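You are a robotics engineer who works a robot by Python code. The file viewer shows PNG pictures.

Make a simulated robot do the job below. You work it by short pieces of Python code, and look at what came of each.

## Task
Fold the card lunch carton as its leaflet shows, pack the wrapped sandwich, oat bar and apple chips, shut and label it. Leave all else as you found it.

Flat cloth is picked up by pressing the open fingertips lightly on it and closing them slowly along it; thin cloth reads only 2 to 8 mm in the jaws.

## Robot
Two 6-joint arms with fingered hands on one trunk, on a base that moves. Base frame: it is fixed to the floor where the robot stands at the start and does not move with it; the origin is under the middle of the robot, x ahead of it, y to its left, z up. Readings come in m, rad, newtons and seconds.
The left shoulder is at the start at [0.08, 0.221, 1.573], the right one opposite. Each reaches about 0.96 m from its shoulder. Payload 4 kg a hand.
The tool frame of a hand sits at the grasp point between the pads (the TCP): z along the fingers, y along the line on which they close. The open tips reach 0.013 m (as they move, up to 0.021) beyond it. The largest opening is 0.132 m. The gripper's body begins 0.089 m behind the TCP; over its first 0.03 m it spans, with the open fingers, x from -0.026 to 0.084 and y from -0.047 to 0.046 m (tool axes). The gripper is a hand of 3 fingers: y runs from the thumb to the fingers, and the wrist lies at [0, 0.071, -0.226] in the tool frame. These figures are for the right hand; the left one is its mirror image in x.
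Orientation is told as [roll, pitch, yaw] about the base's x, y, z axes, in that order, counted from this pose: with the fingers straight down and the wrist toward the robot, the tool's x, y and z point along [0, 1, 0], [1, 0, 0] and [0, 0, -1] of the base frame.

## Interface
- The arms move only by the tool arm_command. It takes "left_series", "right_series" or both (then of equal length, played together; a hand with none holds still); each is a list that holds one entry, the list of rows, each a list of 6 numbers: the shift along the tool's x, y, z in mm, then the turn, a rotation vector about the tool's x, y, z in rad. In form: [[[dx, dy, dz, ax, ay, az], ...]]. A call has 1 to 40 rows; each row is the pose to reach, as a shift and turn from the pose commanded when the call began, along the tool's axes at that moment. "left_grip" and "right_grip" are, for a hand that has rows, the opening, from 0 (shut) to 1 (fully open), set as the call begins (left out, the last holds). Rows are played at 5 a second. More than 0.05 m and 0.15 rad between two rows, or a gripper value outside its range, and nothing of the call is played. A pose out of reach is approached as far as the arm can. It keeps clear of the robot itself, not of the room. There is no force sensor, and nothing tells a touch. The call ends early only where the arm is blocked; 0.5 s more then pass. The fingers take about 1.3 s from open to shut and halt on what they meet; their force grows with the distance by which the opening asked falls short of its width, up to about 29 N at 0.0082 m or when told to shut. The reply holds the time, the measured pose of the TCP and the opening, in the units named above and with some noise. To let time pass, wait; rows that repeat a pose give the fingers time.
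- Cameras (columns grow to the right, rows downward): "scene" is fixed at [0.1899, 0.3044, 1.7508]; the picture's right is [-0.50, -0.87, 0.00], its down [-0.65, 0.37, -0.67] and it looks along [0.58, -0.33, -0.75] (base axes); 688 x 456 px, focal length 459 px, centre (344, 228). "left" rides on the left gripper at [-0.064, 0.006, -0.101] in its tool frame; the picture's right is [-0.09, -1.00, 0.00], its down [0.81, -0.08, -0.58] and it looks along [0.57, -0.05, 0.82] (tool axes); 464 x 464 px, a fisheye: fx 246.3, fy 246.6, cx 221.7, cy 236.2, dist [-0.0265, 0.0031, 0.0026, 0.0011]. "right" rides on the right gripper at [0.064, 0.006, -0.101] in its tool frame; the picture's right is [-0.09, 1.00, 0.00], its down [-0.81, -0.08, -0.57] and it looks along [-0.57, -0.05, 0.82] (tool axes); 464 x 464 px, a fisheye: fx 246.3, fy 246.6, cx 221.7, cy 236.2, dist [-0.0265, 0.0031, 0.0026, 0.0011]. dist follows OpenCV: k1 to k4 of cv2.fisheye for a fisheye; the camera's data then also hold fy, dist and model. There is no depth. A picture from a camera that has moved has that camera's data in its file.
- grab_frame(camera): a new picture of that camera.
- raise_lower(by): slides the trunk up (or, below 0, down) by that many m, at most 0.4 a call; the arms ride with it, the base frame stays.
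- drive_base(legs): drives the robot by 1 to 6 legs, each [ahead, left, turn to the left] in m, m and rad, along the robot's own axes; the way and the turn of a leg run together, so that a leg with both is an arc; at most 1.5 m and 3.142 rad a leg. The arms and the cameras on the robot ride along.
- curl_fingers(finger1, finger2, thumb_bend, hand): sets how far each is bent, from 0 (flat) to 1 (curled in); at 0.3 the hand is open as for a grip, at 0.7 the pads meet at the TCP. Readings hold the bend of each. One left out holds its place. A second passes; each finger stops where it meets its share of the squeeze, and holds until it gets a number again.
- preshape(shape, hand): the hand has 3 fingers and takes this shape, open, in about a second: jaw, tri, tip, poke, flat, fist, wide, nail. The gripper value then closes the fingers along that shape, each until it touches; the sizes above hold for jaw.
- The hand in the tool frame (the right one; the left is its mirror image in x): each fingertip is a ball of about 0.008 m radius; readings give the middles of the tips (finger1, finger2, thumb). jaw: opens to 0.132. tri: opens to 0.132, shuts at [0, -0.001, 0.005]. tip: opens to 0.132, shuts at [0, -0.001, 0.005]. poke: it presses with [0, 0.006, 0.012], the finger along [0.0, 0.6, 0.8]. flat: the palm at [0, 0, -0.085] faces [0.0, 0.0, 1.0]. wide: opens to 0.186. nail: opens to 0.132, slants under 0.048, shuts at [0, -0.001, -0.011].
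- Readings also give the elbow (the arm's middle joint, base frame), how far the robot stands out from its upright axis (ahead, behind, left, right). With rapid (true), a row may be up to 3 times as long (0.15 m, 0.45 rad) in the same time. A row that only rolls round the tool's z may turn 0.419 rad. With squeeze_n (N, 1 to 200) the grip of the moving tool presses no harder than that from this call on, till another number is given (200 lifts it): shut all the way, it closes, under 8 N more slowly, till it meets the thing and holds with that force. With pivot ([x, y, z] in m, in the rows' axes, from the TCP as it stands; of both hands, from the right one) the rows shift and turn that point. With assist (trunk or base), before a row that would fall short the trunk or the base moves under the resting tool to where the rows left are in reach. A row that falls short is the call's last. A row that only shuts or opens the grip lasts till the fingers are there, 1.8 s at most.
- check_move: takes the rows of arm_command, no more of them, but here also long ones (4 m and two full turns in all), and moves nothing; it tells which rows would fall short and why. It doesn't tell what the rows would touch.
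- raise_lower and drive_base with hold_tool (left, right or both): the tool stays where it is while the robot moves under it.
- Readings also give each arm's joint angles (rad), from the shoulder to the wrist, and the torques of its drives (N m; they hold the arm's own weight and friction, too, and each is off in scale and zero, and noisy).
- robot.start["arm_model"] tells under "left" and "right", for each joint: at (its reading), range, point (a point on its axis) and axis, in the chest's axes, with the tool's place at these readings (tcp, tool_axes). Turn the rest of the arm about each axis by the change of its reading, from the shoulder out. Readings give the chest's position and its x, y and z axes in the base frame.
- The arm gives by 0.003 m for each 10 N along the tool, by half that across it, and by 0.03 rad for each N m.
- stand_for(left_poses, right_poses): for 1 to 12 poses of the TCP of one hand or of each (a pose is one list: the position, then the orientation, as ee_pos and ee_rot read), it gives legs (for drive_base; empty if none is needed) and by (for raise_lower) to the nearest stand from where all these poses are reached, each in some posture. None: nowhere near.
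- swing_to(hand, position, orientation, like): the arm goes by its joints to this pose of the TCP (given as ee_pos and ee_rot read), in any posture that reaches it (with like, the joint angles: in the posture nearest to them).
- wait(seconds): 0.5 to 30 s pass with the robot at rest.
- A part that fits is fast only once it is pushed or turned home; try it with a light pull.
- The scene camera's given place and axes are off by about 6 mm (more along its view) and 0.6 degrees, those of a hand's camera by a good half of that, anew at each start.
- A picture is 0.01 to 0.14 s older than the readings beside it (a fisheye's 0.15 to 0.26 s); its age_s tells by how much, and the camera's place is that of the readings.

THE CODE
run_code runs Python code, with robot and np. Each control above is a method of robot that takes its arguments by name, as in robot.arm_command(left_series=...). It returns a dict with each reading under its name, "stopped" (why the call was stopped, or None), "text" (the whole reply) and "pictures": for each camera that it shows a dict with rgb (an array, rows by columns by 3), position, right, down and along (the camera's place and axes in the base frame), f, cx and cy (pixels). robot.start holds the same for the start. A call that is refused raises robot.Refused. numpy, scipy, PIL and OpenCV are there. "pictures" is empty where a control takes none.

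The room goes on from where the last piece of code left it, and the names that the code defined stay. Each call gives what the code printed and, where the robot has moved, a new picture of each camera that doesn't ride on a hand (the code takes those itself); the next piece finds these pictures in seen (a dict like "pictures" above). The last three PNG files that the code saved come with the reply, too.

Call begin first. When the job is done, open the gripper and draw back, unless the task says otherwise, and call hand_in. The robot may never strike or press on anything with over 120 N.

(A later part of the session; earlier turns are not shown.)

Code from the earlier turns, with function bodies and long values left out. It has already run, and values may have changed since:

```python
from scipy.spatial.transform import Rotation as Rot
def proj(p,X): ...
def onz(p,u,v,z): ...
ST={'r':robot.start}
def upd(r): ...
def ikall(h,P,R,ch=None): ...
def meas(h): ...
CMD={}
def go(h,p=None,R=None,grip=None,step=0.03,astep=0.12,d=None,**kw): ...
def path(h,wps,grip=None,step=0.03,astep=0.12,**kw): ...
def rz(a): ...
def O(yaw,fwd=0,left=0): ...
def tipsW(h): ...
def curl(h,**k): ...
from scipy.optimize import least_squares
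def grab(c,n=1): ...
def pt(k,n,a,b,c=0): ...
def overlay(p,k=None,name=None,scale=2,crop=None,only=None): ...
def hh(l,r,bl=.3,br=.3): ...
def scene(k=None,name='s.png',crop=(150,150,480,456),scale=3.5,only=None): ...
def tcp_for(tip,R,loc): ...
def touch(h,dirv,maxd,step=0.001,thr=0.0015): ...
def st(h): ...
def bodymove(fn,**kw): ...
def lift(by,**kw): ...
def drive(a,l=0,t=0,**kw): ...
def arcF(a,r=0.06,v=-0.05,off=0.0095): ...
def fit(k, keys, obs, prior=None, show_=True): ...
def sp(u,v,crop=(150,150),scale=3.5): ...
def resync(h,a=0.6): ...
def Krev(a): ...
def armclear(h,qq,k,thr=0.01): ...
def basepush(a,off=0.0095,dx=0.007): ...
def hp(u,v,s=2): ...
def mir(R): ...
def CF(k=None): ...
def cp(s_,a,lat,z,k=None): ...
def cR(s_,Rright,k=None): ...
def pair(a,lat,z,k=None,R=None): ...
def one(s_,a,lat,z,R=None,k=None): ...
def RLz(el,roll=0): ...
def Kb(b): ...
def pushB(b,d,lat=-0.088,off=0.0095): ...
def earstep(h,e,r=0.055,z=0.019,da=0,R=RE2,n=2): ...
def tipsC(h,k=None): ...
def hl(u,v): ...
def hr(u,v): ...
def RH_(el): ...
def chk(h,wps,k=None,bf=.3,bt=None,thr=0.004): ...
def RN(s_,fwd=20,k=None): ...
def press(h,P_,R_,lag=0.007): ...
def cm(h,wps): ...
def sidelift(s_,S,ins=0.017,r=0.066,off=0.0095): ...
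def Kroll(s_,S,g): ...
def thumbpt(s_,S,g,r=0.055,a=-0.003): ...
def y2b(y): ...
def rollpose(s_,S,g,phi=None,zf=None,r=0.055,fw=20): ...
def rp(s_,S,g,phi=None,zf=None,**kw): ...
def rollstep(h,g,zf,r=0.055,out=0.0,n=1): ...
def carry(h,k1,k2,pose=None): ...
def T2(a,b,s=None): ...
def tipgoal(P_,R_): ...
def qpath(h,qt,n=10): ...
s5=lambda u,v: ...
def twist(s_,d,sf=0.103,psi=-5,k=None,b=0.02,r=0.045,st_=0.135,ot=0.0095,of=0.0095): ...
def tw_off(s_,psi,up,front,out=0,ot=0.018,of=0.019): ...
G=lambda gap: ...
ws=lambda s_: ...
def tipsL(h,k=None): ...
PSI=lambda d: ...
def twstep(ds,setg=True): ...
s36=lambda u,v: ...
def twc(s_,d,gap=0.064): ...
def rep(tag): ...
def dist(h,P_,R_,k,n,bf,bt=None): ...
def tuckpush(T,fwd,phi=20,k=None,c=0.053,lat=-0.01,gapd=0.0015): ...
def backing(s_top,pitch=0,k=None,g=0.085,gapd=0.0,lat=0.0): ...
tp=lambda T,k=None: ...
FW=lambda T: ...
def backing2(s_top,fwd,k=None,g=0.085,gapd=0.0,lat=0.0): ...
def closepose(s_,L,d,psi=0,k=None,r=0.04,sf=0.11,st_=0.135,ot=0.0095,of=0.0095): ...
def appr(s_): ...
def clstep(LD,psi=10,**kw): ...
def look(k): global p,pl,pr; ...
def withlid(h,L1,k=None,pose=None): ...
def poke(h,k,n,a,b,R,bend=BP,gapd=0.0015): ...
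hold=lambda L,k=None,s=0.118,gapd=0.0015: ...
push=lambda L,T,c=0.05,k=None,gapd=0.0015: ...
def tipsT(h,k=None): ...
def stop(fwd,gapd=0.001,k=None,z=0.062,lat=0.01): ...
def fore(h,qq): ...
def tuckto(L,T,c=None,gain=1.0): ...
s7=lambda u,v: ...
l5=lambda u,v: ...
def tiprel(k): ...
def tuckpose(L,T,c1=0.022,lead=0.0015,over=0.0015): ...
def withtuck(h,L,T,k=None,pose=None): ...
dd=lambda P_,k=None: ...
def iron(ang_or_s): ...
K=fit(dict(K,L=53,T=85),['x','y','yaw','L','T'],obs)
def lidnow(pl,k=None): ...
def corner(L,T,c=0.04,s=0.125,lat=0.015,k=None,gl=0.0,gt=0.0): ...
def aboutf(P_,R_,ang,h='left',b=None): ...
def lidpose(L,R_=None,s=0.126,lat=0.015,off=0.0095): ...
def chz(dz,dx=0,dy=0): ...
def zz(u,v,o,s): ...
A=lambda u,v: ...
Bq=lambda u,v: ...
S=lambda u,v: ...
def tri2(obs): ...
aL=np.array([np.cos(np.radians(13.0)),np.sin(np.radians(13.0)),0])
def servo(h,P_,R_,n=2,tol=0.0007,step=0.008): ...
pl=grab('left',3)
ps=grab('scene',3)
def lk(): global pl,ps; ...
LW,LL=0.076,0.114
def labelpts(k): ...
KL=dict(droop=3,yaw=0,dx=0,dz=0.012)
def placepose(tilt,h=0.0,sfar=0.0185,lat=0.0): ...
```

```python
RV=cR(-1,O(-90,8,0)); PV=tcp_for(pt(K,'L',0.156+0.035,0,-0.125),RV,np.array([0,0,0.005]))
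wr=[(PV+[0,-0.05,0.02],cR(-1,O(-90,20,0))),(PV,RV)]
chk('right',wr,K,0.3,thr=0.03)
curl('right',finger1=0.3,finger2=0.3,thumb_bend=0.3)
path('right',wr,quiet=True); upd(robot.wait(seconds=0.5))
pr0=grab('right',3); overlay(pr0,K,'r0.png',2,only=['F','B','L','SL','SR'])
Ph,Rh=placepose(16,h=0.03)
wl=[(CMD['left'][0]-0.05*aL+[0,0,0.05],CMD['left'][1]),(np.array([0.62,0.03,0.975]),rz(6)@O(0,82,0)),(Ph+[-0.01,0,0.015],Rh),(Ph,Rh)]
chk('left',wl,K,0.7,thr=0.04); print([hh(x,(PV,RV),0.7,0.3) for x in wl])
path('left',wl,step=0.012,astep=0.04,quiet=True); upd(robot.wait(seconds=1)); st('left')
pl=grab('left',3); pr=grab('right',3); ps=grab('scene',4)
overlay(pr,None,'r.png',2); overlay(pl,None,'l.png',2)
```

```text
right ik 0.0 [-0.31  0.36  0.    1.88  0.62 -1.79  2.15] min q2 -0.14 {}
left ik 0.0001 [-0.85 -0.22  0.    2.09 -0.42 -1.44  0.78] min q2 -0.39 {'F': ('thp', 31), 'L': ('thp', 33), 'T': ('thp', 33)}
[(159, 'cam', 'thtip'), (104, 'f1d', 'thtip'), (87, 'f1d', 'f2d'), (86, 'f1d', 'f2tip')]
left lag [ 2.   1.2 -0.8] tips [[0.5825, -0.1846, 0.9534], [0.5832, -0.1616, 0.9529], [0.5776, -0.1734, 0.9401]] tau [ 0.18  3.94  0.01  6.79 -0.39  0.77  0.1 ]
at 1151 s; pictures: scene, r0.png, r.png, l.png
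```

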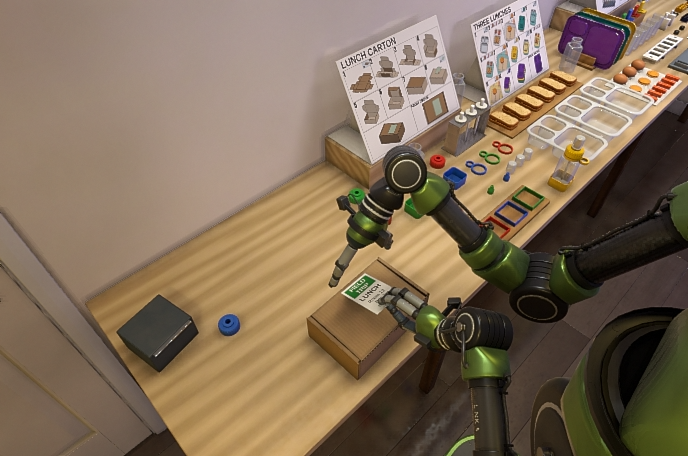

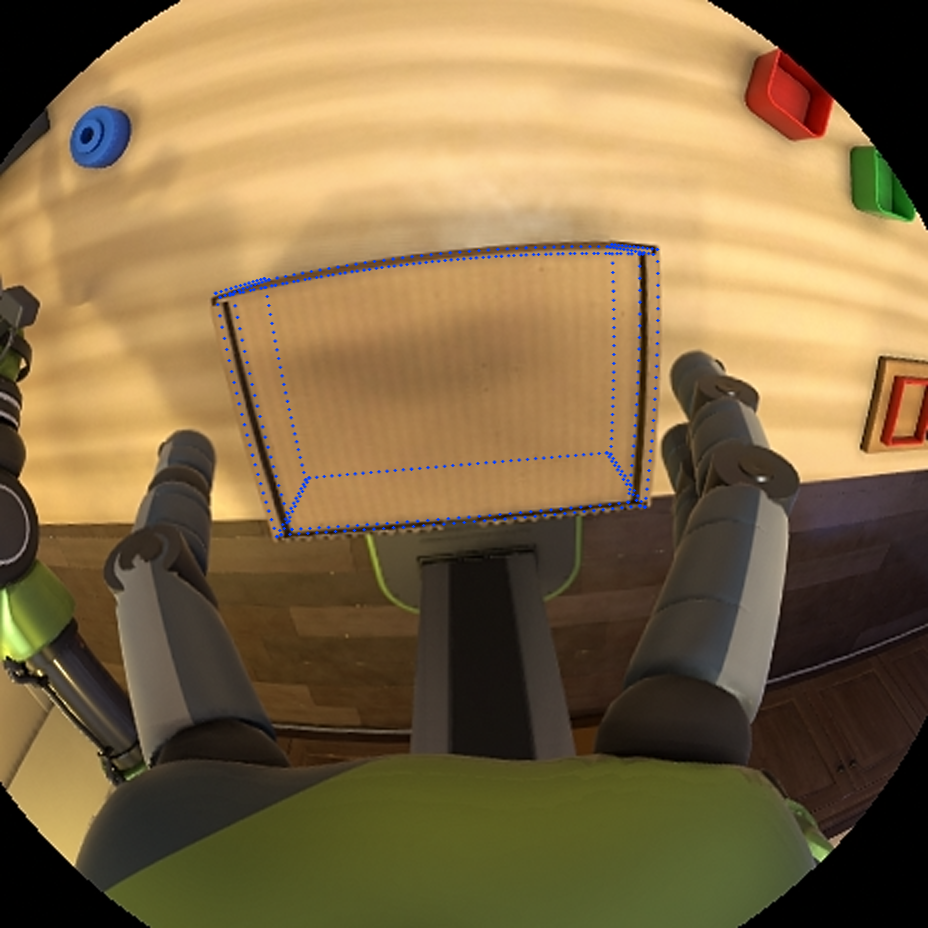

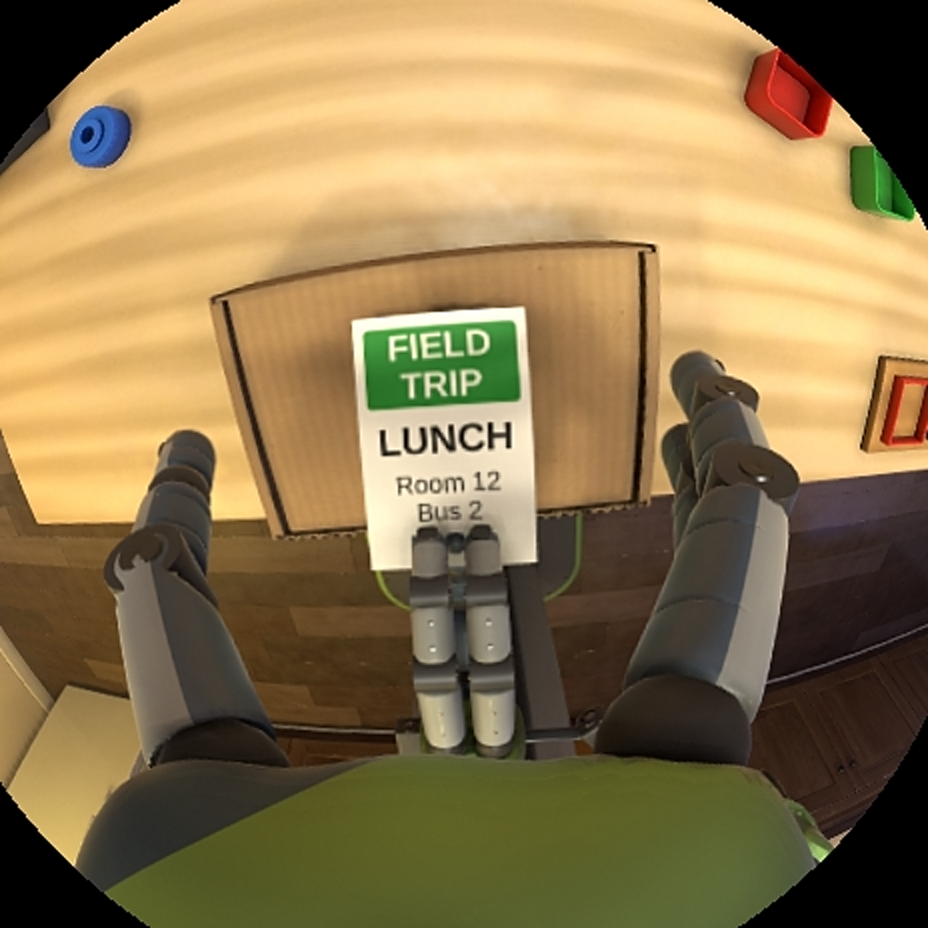

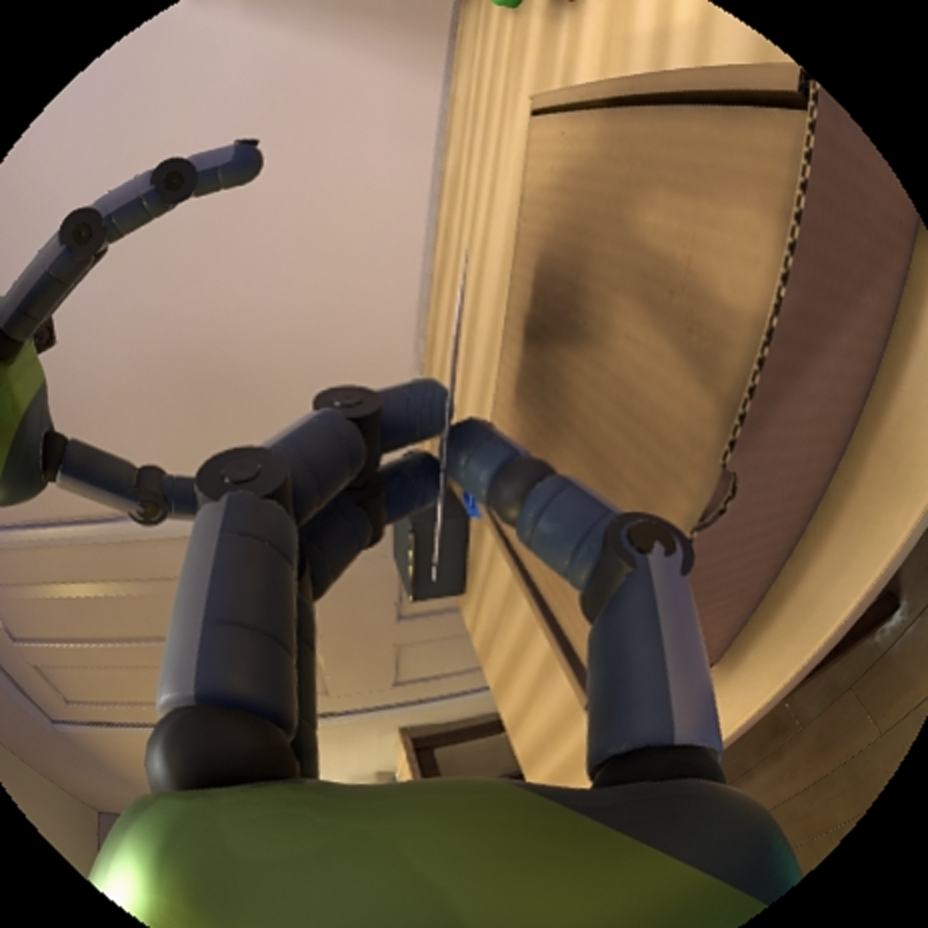

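```python
overlay(pr,None,'r.png',4.5,(95,105,345,300)); overlay(ps,None,'s.png',7,(295,250,440,385))
Pm,Rm=meas('left'); W_=labelpts(KL)@Rm.T+Pm
print((proj(pr,W_)*2+.5).round(1)); print((proj(pl,W_)*2+.5).round(1))
```

```text
[[349.7 320.8]
 [523.  304.4]
 [540.8 558.7]
 [376.4 571.2]]
[[447.4 402.4]
 [463.5 247.9]
 [455.6 324.7]
 [429.7 575.2]]
at 1151 s; pictures: r.png, s.png
```

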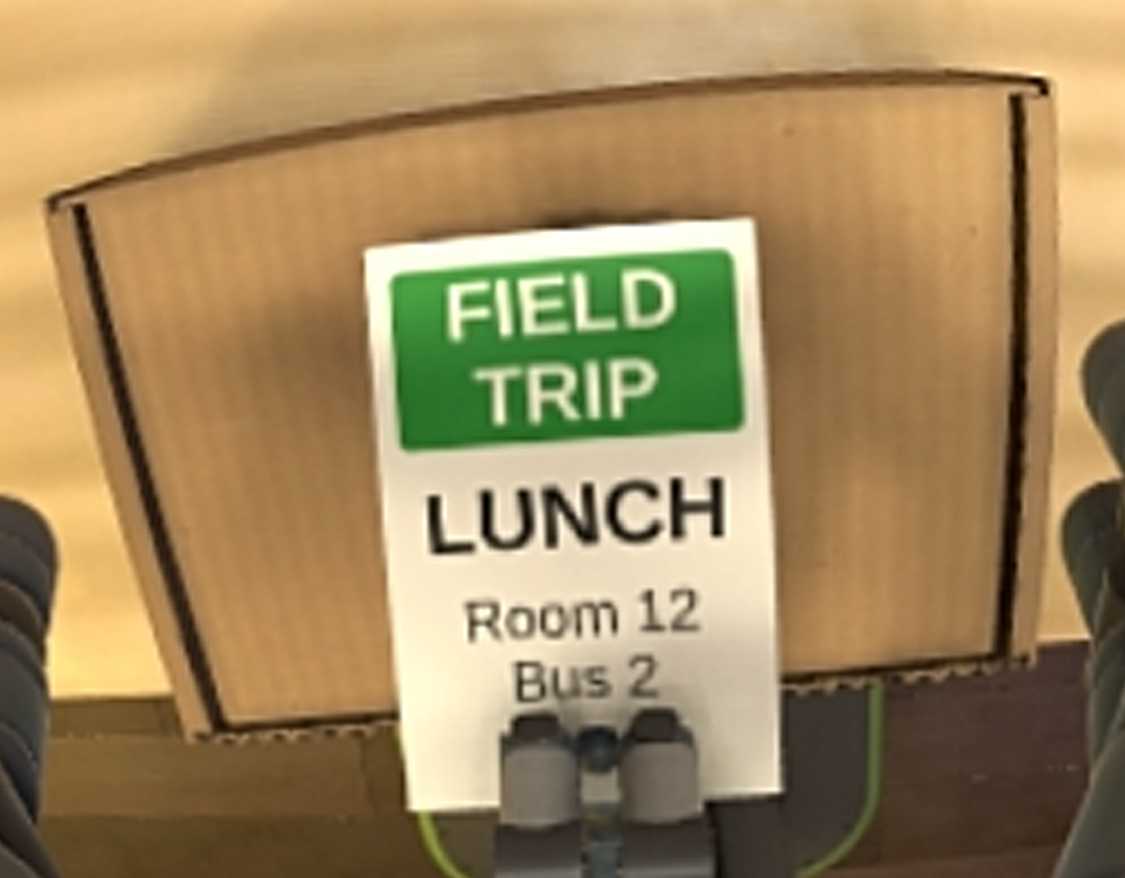

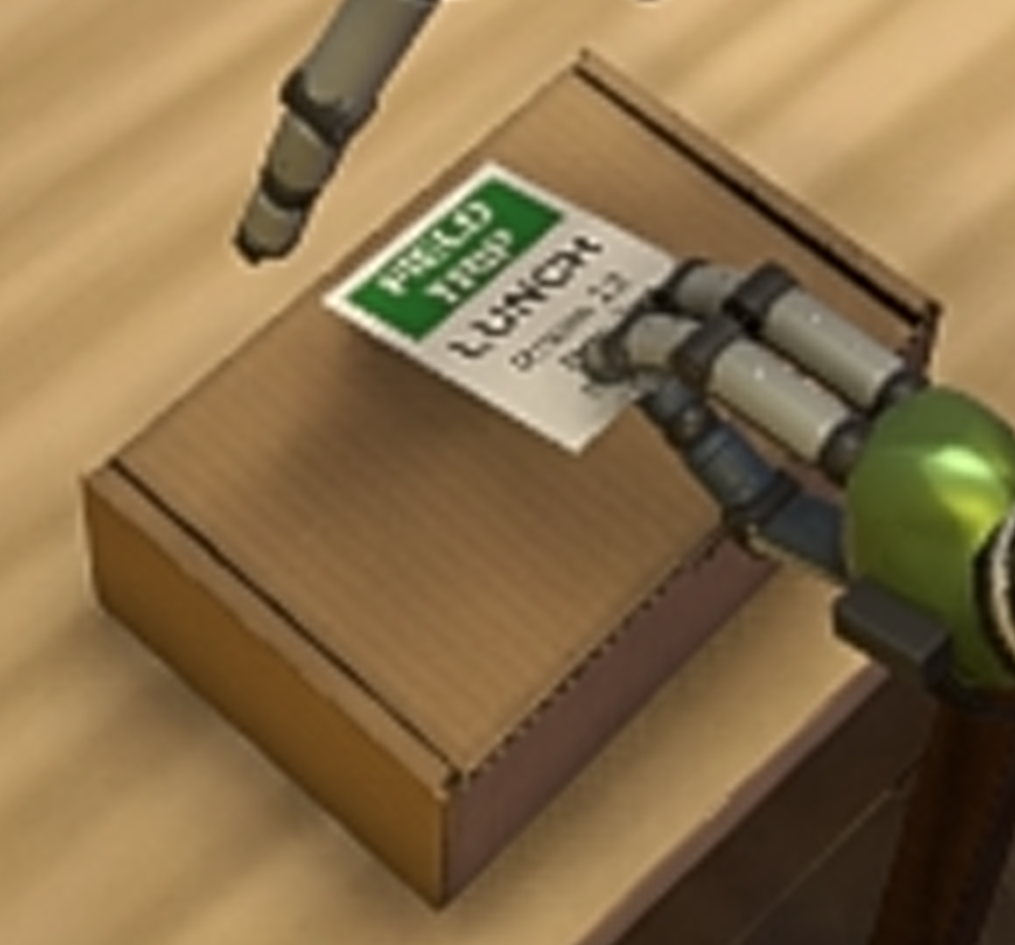

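```python
Rr_=lambda u,v:zz(u,v,(427/4.5,472/4.5),4.5); Sc=lambda u,v:zz(u,v,(295,250),7)
obsL=[(pr,0,Rr_(363,249)),(pr,1,Rr_(753,218)),(pr,2,Rr_(781,793)),(pr,3,Rr_(409,811)),(ps,0,Sc(320,300)),(ps,1,Sc(492,162)),(ps,3,Sc(579,454)),(pl,1,hp(467,250)),(pl,3,hp(433,580))]
def fitlabel(obs,k0):
    Pm,Rm=meas('left'); keys=['droop','yaw','dx','dz']; sc=np.array([1,1,.001,.001])
    def res(x):
        k=dict(zip(keys,np.array([k0[n] for n in keys])+x*sc)); W_=labelpts(k)@Rm.T+Pm
        return np.concatenate([proj(p_,W_[i])-uv for p_,i,uv in obs])
    so=least_squares(res,np.zeros(4)); print(so.fun.round(1)); return dict(zip(keys,(np.array([k0[n] for n in keys])+so.x*sc).round(4)))
KL2=fitlabel(obsL,KL); print(KL2)
lid=[(87,204),(1009,95),(997,652),(221,724)]
for p_,cs,f_ in ((pr,lid,Rr_),(ps,[(118,457),(572,66),(915,325),(462,772)],Sc)):
    X=np.array([onz(p_,*f_(*c),0.8805) for c in cs]); o,Rk=CF(); print(((X-o)@Rk).round(4).tolist(), ((X.mean(0)-o)@Rk).round(4))
    e=(X[0]+X[3]-X[1]-X[2]); d=(X[0]+X[1]-X[2]-X[3]); print(np.degrees(np.arctan2(e[1],e[0]))-90,np.degrees(np.arctan2(d[1],d[0])))
Pm,Rm=meas('left'); W_=labelpts(KL2)@Rm.T+Pm; print(((W_-o)@Rk).round(4))
```

```text
[-0.2 -0.  -0.5  0.4 -0.3 -0.2  0.1  0.3  0.2  0.2 -0.1  0.4 -0.4 -0.1 -0.5 -0.9 -2.  -0.5]
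{'droop': np.float64(3.5935), 'yaw': np.float64(-1.1757), 'dx': np.float64(0.002), 'dz': np.float64(0.0123)}
[[0.0719, 0.1088, 0.079], [0.076, -0.1063, 0.079], [-0.0703, -0.1087, 0.079], [-0.0736, 0.1067, 0.079]] [0.001  0.0001 0.079 ]
2.768263740126727 2.6786093323165896
[[0.0736, 0.1078, 0.079], [0.0779, -0.1084, 0.079], [-0.0727, -0.1081, 0.079], [-0.0759, 0.1081, 0.079]] [ 0.0007 -0.0001  0.079 ]
2.765924820950815 1.6770796892284097
[[ 0.0545  0.0367  0.1112]
 [ 0.0529 -0.0393  0.1115]
 [-0.0548 -0.0369  0.1487]
 [-0.0532  0.0391  0.1484]]
at 1151 s; pictures: none, as the robot has not moved
```

```python
KL=KL2; K['yaw']=2.6
def placepose(tilt,h=0.0,ufar=0.058,lat=0.0):
    R_=rz(K['yaw'])@O(0,90-tilt,0); c=labelpts(KL); e=R_@(c[0]-c[1])
    R_=rz(K['yaw']+90-np.degrees(np.arctan2(e[1],e[0])))@R_
    return cp(1,ufar,lat,0.0805+h)-R_@((c[0]+c[1])/2),R_
for t in (14,15,16):
    P_,R_=placepose(t); print(t,[(n,round(dist('left',P_,R_,K,n,0.7)[0],4)) for n in ('L','F')])
servo('left',*placepose(15,h=0.004),step=0.004); upd(robot.wait(seconds=0.5))
def lab():
    Pm,Rm=meas('left'); o,Rk=CF(); W_=labelpts(KL)@Rm.T+Pm; print(((W_-o)@Rk).round(4).tolist()); return W_
W_=lab()
pl=grab('left',3); pr=grab('right',3)
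overlay(pr,None,'r.png',4,(95,105,345,305)); overlay(pl,None,'l.png',3.5,(150,60,400,330)); print([( (u-np.array([95,105]))*4+1.5).round(0).tolist() for u in proj(pr,W_)])
```

```text
14 [('L', np.float64(0.002)), ('F', np.float64(0.0002))]
15 [('L', np.float64(0.0043)), ('F', np.float64(0.0016))]
16 [('L', np.float64(0.0061)), ('F', np.float64(0.0033))]
left err [ 0.8 -0.5 -0.5] rot [-0.2  0.  -0. ]
[[0.0573, 0.0387, 0.0851], [0.0574, -0.0373, 0.0854], [-0.0508, -0.0372, 0.1214], [-0.0508, 0.0388, 0.1212]]
[[328.0, 196.0], [638.0, 161.0], [681.0, 622.0], [380.0, 649.0]]
at 1155 s; pictures: scene, r.png, l.png
```

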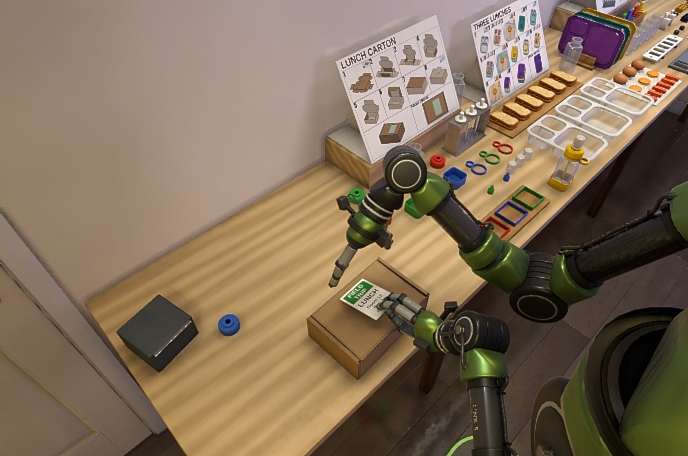

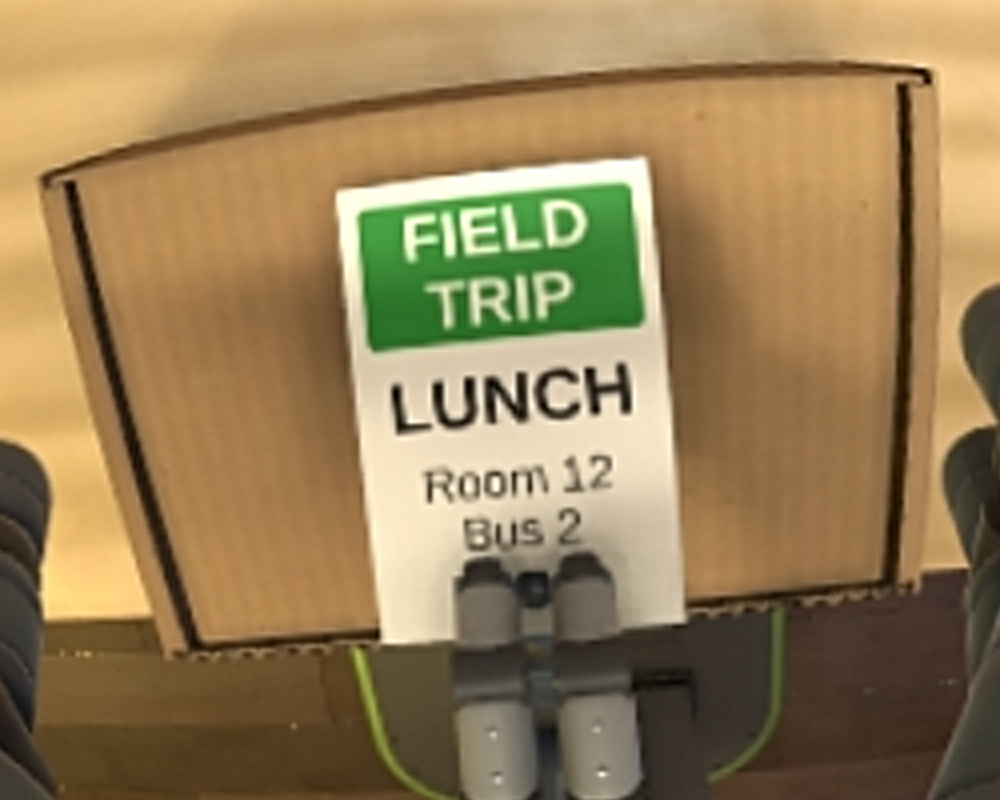

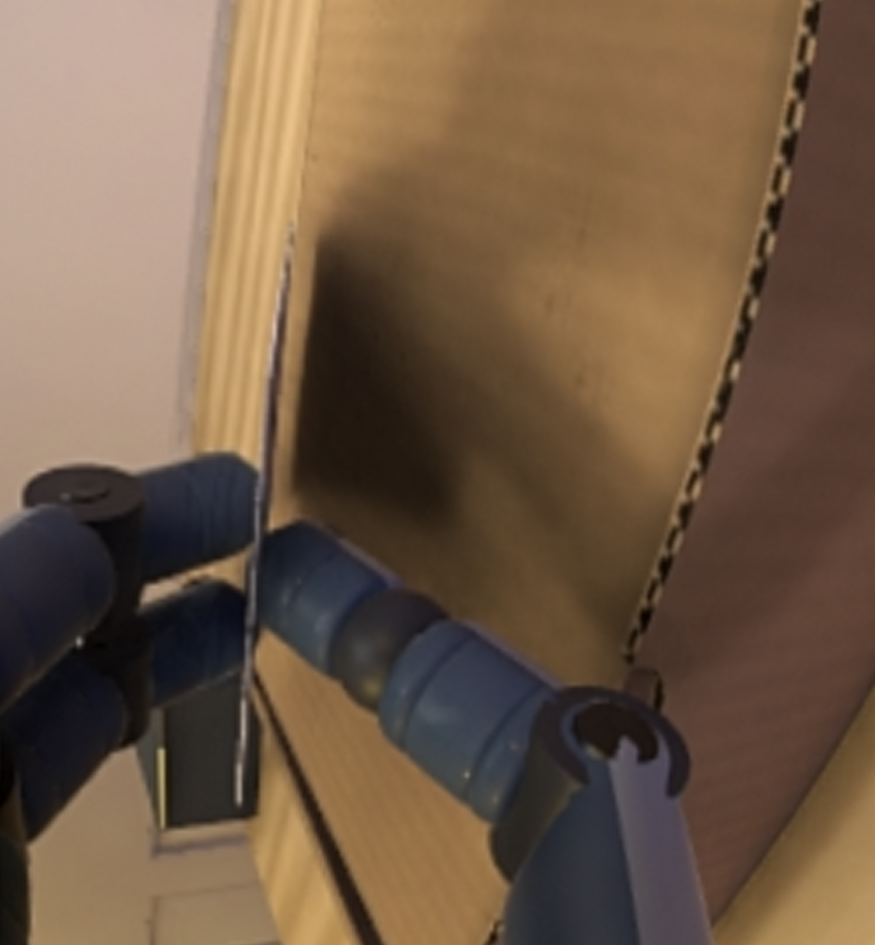

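```python
servo('left',*placepose(16,h=-0.0012,ufar=0.0572,lat=0.0008),step=0.002,tol=0.001); upd(robot.wait(seconds=0.5)); st('left')
W_=lab()
pl=grab('left',3); pr=grab('right',3)
overlay(pr,None,'r.png',4,(95,105,345,305)); overlay(pl,None,'l.png',3.5,(150,60,400,330)); print([( (u-np.array([95,105]))*4+1.5).round(0).tolist() for u in proj(pr,W_)])
```

```text
left err [-0.1  0.2 -0.2] rot [-0.1  0.2  0. ]
left lag [ 2.6  0.2 -1.2] tips [[0.5868, -0.185, 0.9226], [0.5876, -0.1625, 0.9214], [0.5815, -0.174, 0.9093]] tau [ 0.    4.58 -0.71  7.11 -0.4   0.7   0.07]
[[0.0574, 0.0386, 0.0798], [0.0574, -0.0374, 0.0801], [-0.0501, -0.0372, 0.118], [-0.0501, 0.0388, 0.1176]]
[[333.0, 192.0], [636.0, 158.0], [678.0, 612.0], [381.0, 639.0]]
at 1157 s; pictures: scene, r.png, l.png
```

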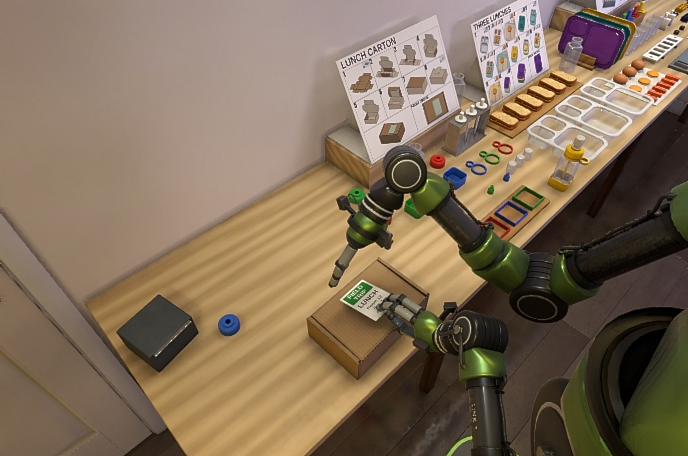

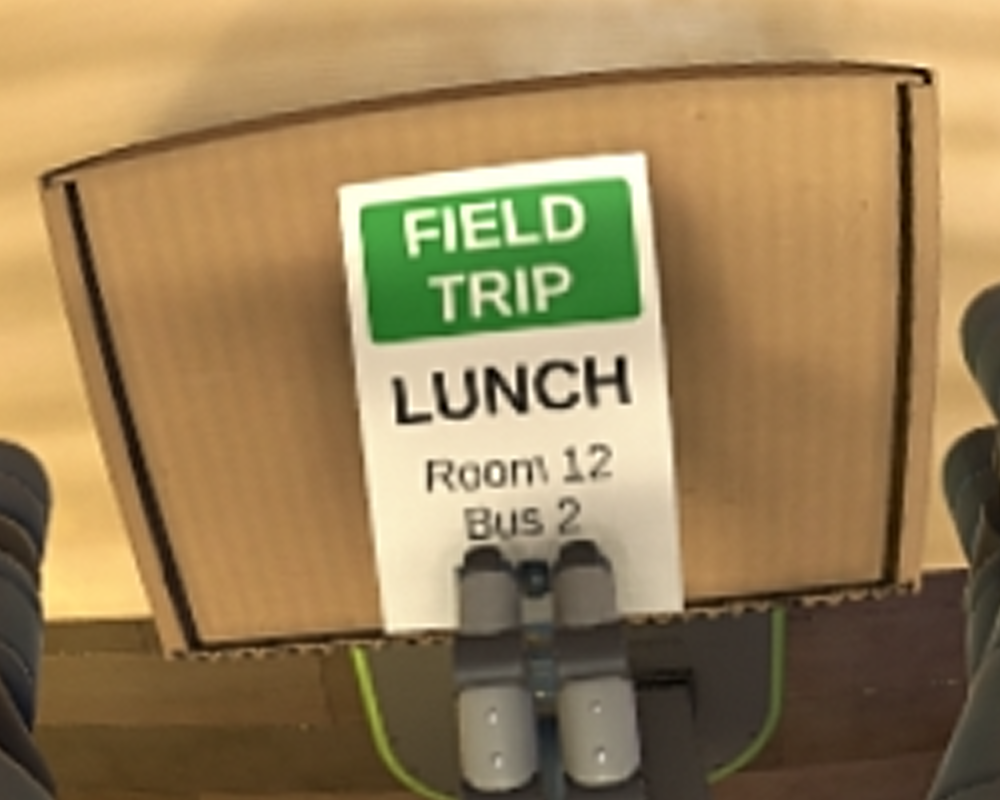

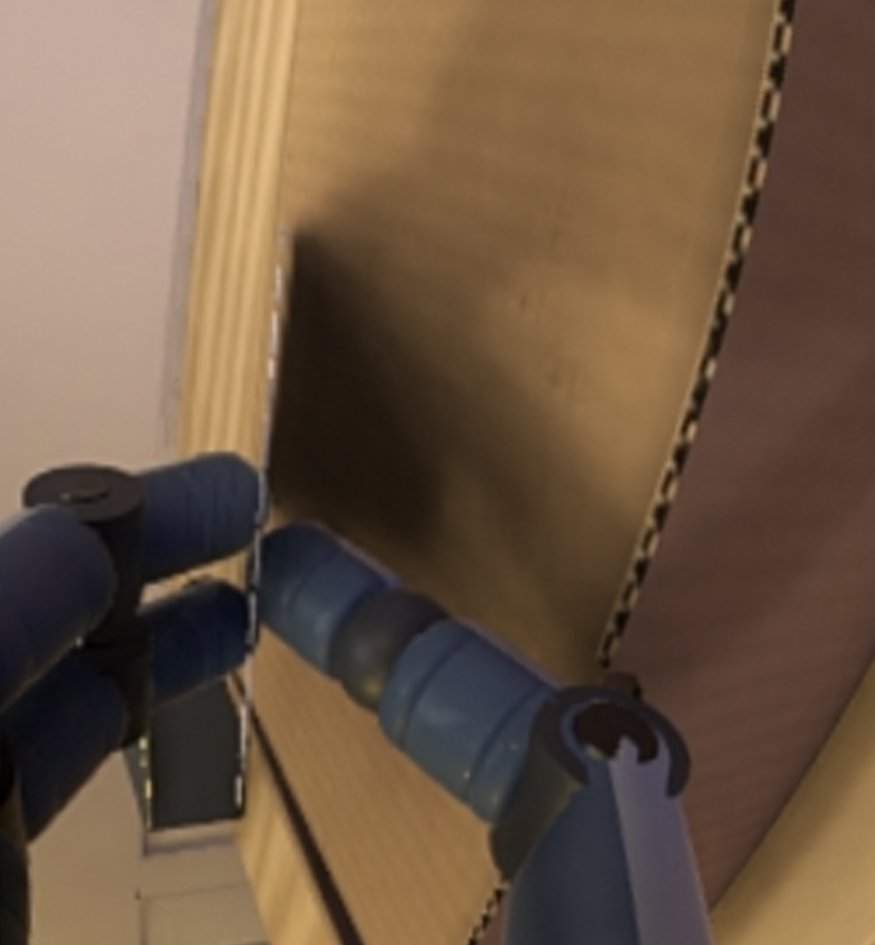

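```python
BR=0.55
curl('right',finger1=BR,finger2=BR,thumb_bend=BR)
ft=np.array(ST['r']['right_fingertips']); print(ft)
RQ=cR(-1,O(-90,16,0)); f2=ft[1]
def f2pose(u,lat,z,R_=None): 
    R_=RQ if R_ is None else R_
    return cp(1,u,lat,z)-R_@f2,R_
P_,R_=f2pose(0.051,0,0.0914); o,Rk=CF(); print((((ft@R_.T+P_)-o)@Rk).round(4), hh(CMD['left'],(P_,R_),0.55,BR))
wr=[f2pose(0.051,0,0.14),f2pose(0.051,0,0.105)]
chk('right',wr+[(P_,R_)],K,BR)
path('right',wr[:1],step=0.015,quiet=True); servo('right',*wr[1],step=0.008); servo('right',*f2pose(0.051,0,0.096),step=0.003,n=1)
upd(robot.wait(seconds=0.5)); print(((tipsW('right')-o)@Rk).round(4)); st('right')
pl=grab('left',3); pr=grab('right',3)
overlay(pr,None,'r.png',2); overlay(pl,None,'l.png',3.5,(130,60,380,330))
```

```text
[[ 0.0116  0.0354  0.0062]
 [-0.0121  0.035   0.0061]
 [ 0.     -0.0345  0.0049]]
[[ 0.0738 -0.0004  0.0978]
 [ 0.051  -0.      0.0914]
 [ 0.0623  0.0695  0.0959]] (42, 'f1tip', 'f2p')
right ik 0.0002 [-0.39  0.26  0.    1.66  0.54 -1.4   1.93] min q2 0.26 {}
right err [ 0.2 -0.6 -0.4] rot [-0.2 -0.  -0. ]
right err [ 0.3 -0.3 -0.4] rot [-0.2 -0.  -0.1]
[[0.0731 0.0022 0.1039]
 [0.0503 0.0019 0.0966]
 [0.0618 0.0697 0.1007]]
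right lag [ 0.4 -0.2 -0.1] tips [[0.6964, -0.1657, 0.9054], [0.6737, -0.167, 0.8981], [0.6821, -0.0987, 0.9022]] tau [-1.6  13.21 -4.43  8.04  0.3   0.46 -0.19]
at 1164 s; pictures: scene, r.png, l.png
```

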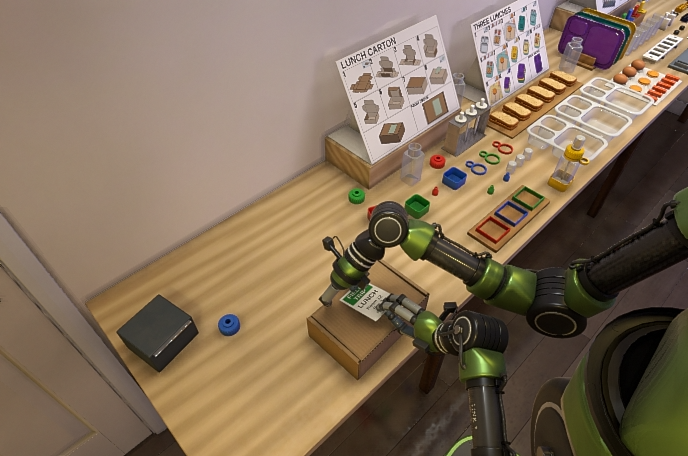

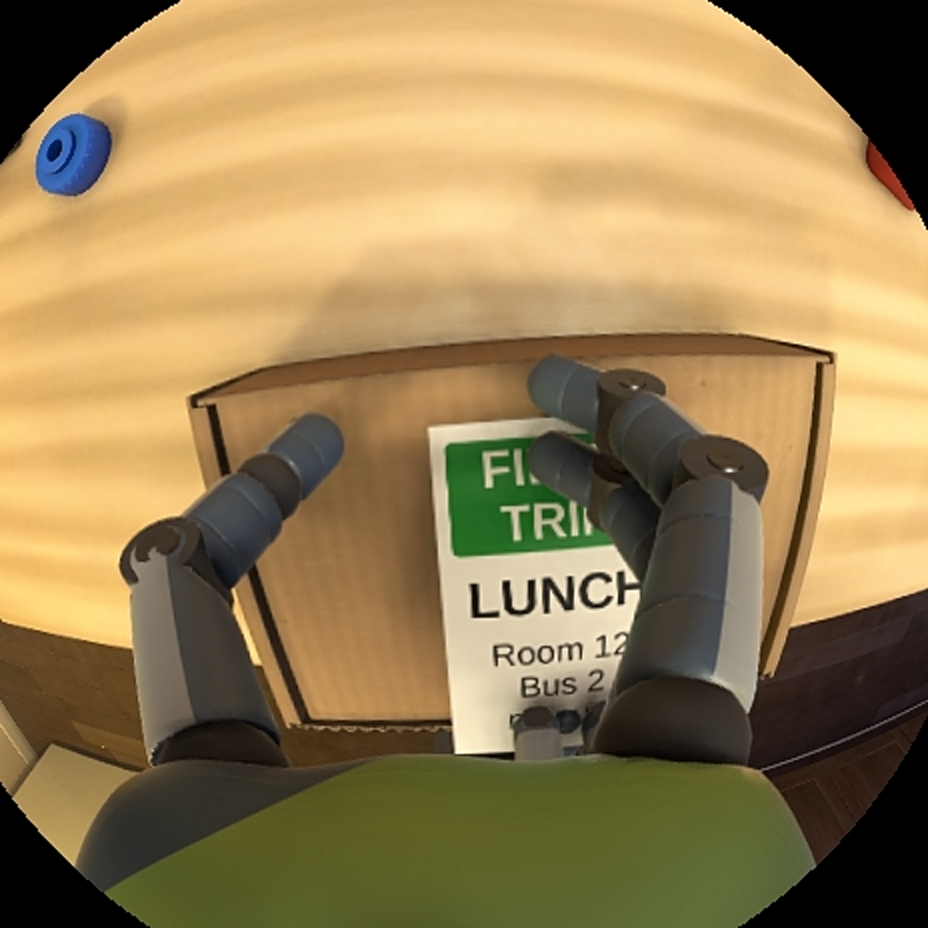

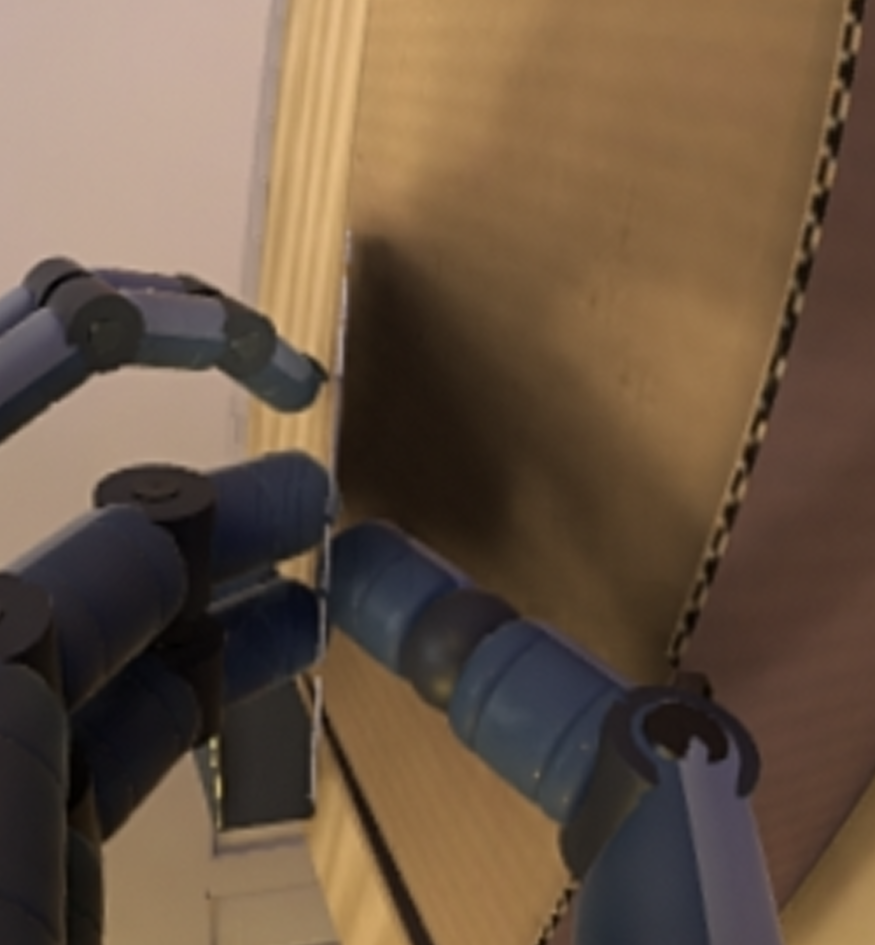

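```python
for i in range(3):
    go('right',d=[0,0,-0.0022],step=0.001,quiet=True); print(((tipsW('right')[1]-o)@Rk).round(4),ST['r']['right_fingertips'][1]); st('right')
upd(robot.wait(seconds=0.5))
pl=grab('left',3); pr=grab('right',3)
overlay(pr,None,'r.png',2); overlay(pl,None,'l.png',3.5,(130,60,380,330))
```

```text
[0.0509 0.0029 0.0956] [-0.0123, 0.0333, 0.0054]
right lag [-0.2 -1.2 -1.2] tips [[0.697, -0.1648, 0.9043], [0.6742, -0.166, 0.8971], [0.6828, -0.0978, 0.901]] tau [-2.   13.85 -4.15  7.43  0.2   0.52 -0.26]
[0.0496 0.0013 0.0917] [-0.0132, 0.0331, 0.0067]
right lag [ 0.6  0.6 -1. ] tips [[0.6962, -0.1665, 0.9019], [0.673, -0.1676, 0.8932], [0.6819, -0.0995, 0.8986]] tau [-2.2  12.42 -4.14  6.84  0.23  0.11 -0.06]
[0.0508 0.0023 0.0936] [-0.0118, 0.0321, 0.0063]
right lag [ 0.6  0.6 -4.2] tips [[0.6962, -0.1665, 0.903], [0.6741, -0.1666, 0.8951], [0.6819, -0.0995, 0.8995]] tau [-2.49  9.94 -3.96  5.19  0.16  0.06 -0.01]
at 1168 s; pictures: scene, r.png, l.png
```

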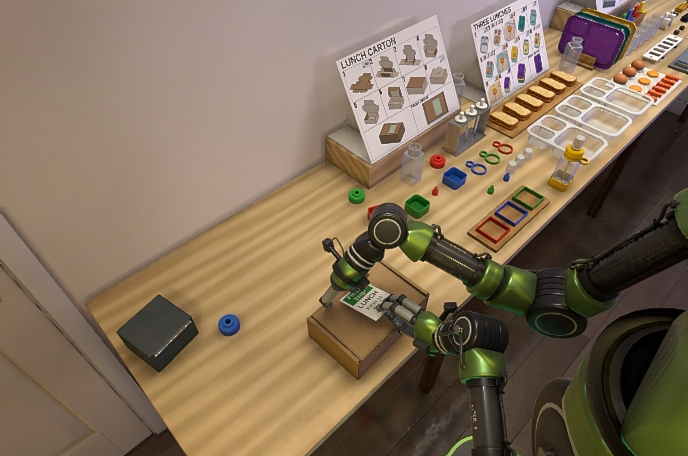

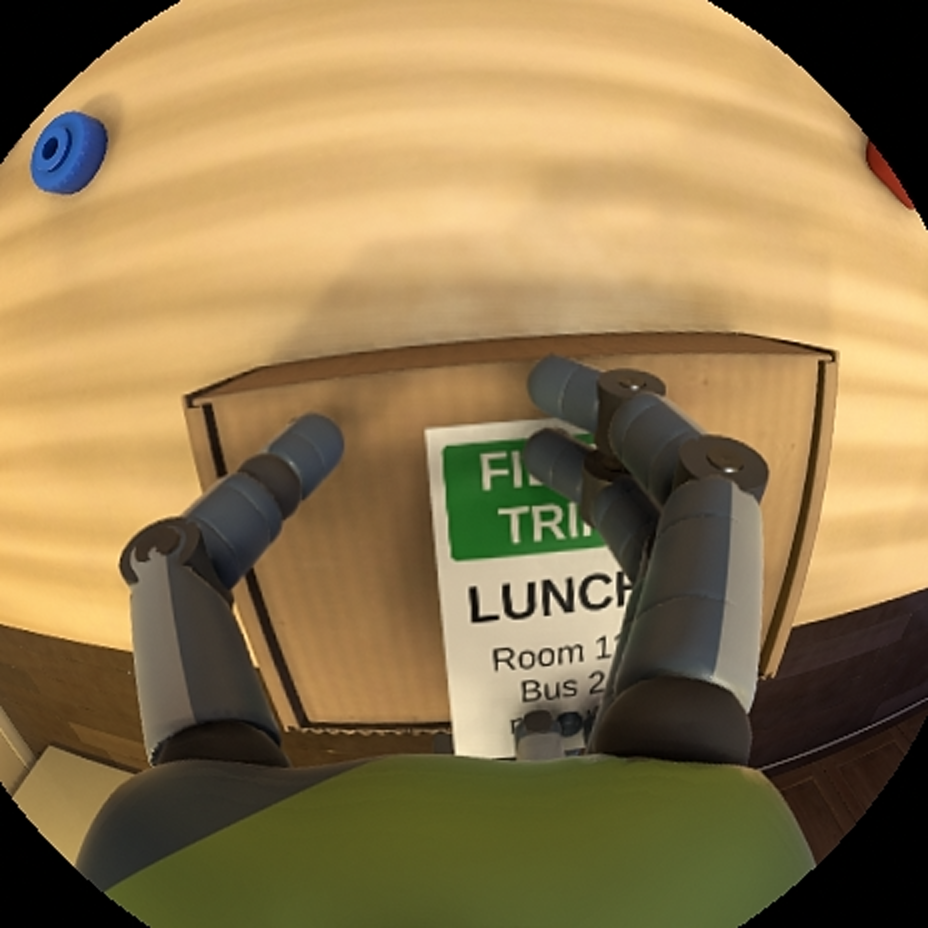

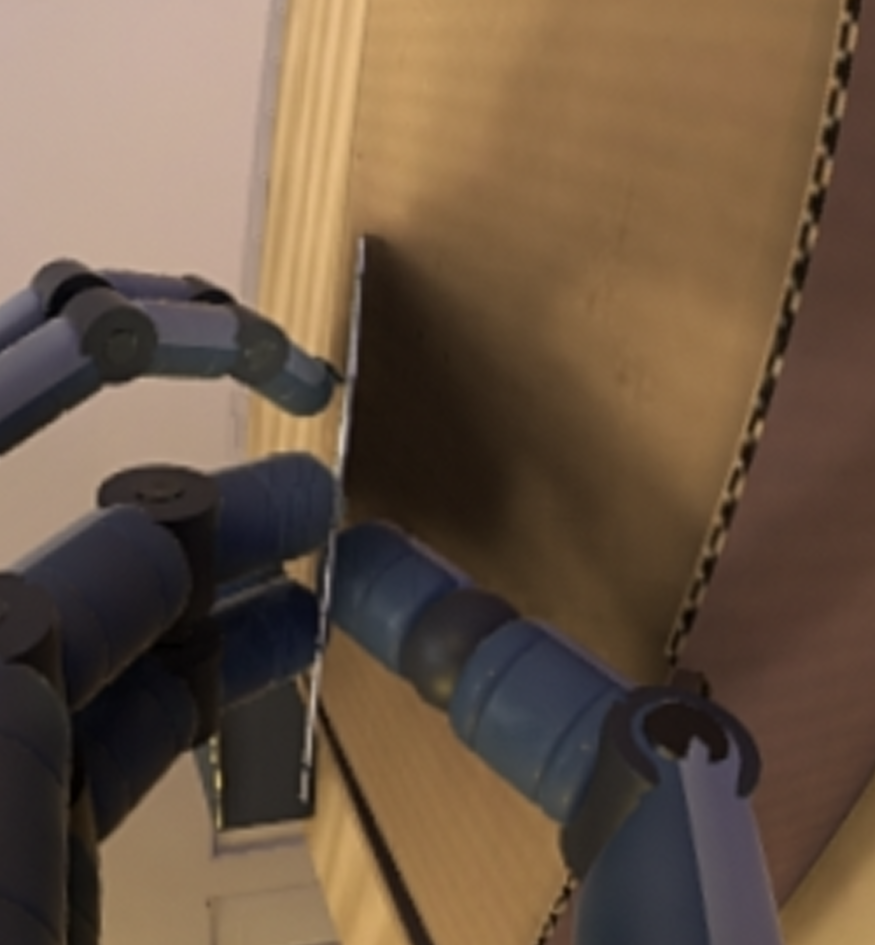

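```python
curl('left',finger1=0.6,finger2=0.6); upd(robot.wait(seconds=0.5)); st('left'); st('right'); print(ST['r']['left_fingertips'],ST['r']['left_bend'])
pl=grab('left',3); pr=grab('right',3)
overlay(pr,None,'r.png',2); overlay(pl,None,'l.png',3.5,(130,60,380,330))
```

```text
left lag [ 2.7  0.3 -1.4] tips [[0.5915, -0.1863, 0.9328], [0.5889, -0.1621, 0.9311], [0.5814, -0.174, 0.9095]] tau [ 0.49  4.26 -0.52  6.45 -0.4   0.86  0.  ]
right lag [-0.2 -0.8 -1.8] tips [[0.697, -0.1651, 0.9006], [0.6743, -0.1681, 0.8943], [0.6826, -0.0981, 0.8972]] tau [-2.09 12.71 -4.29  7.34  0.29  0.28 -0.08]
[[-0.0125, 0.0188, 0.0058], [0.0119, 0.0168, 0.0053], [0.0004, -0.0062, 0.0032]] [0.64, 0.64, 0.7]
at 1169 s; pictures: scene, r.png, l.png
```

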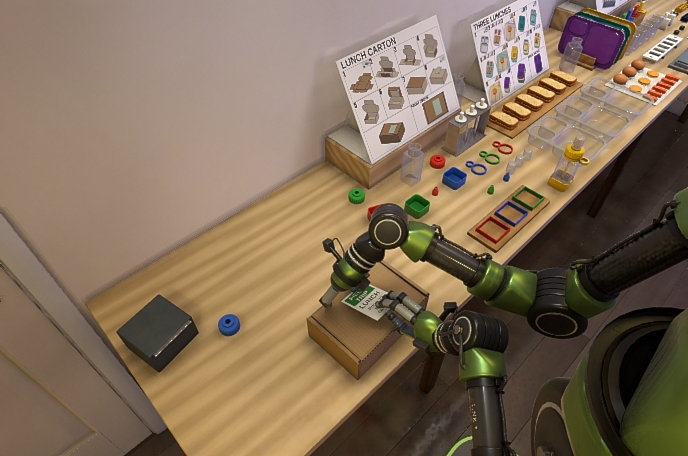

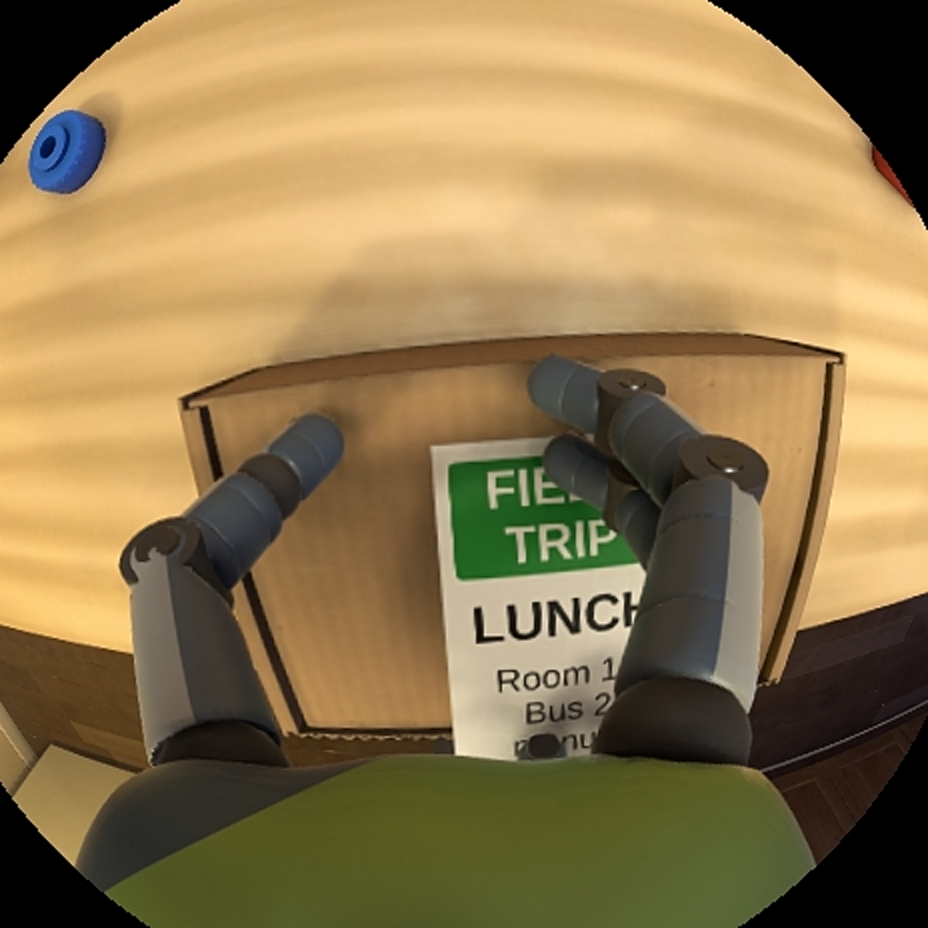

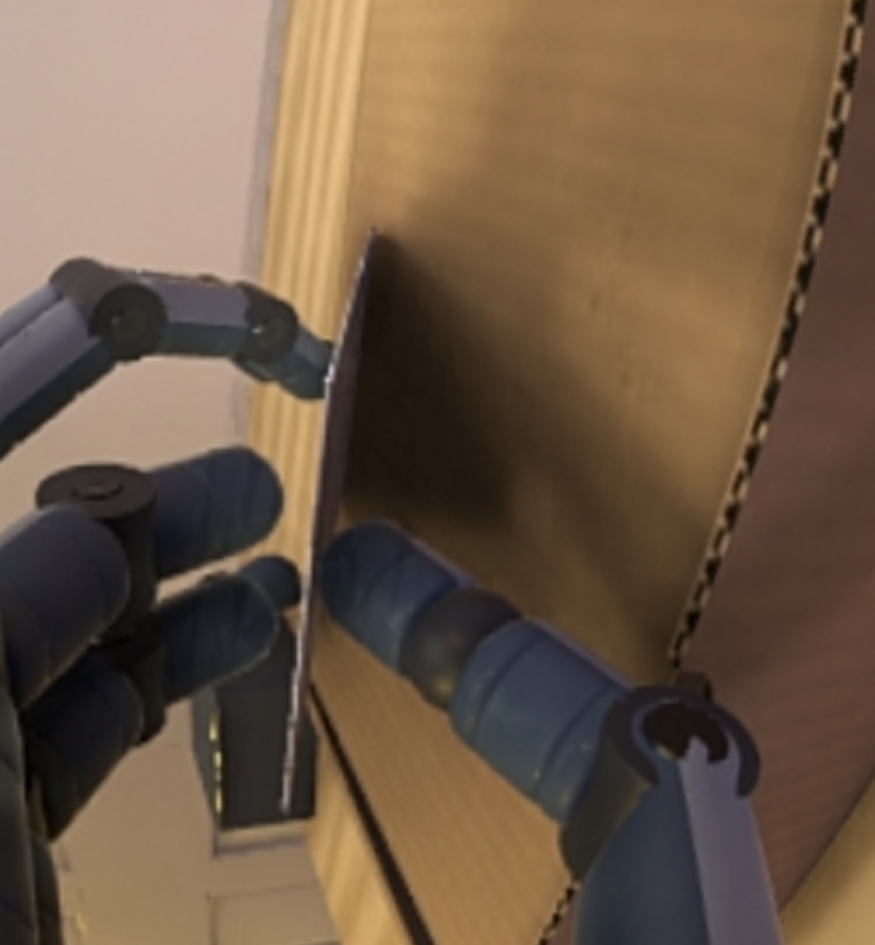

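```python
def cf(X): o,Rk=CF(); return ((np.array(X)-o)@Rk).round(4)
print('FL',cf(onz(pr,*hp(431,446),0.882)),'edge',cf(onz(pr,*hp(548,438),0.882)))
print('lid corners',cf(onz(pr,*hp(207,405),0.882)),cf(onz(pr,*hp(829,363),0.882)),cf(onz(pr,*hp(304,727),0.8795)))
ps=grab('scene',4); overlay(ps,None,'s.png',7,(295,250,440,385)); print(cf(tipsW('right')),cf(tipsW('left')))
```

```text
FL [0.0515 0.0371 0.0805] edge [0.0512 0.0012 0.0805]
lid corners [0.0724 0.1092 0.0805] [ 0.0733 -0.1102  0.0805] [-0.0763  0.1095  0.078 ]
[[0.0737 0.0027 0.0991]
 [0.0508 0.0008 0.0928]
 [0.0624 0.0703 0.0957]] [[-0.0326 -0.0137  0.1313]
 [-0.0342  0.0107  0.1296]
 [-0.0422 -0.0009  0.108 ]]
at 1169 s; pictures: s.png
```

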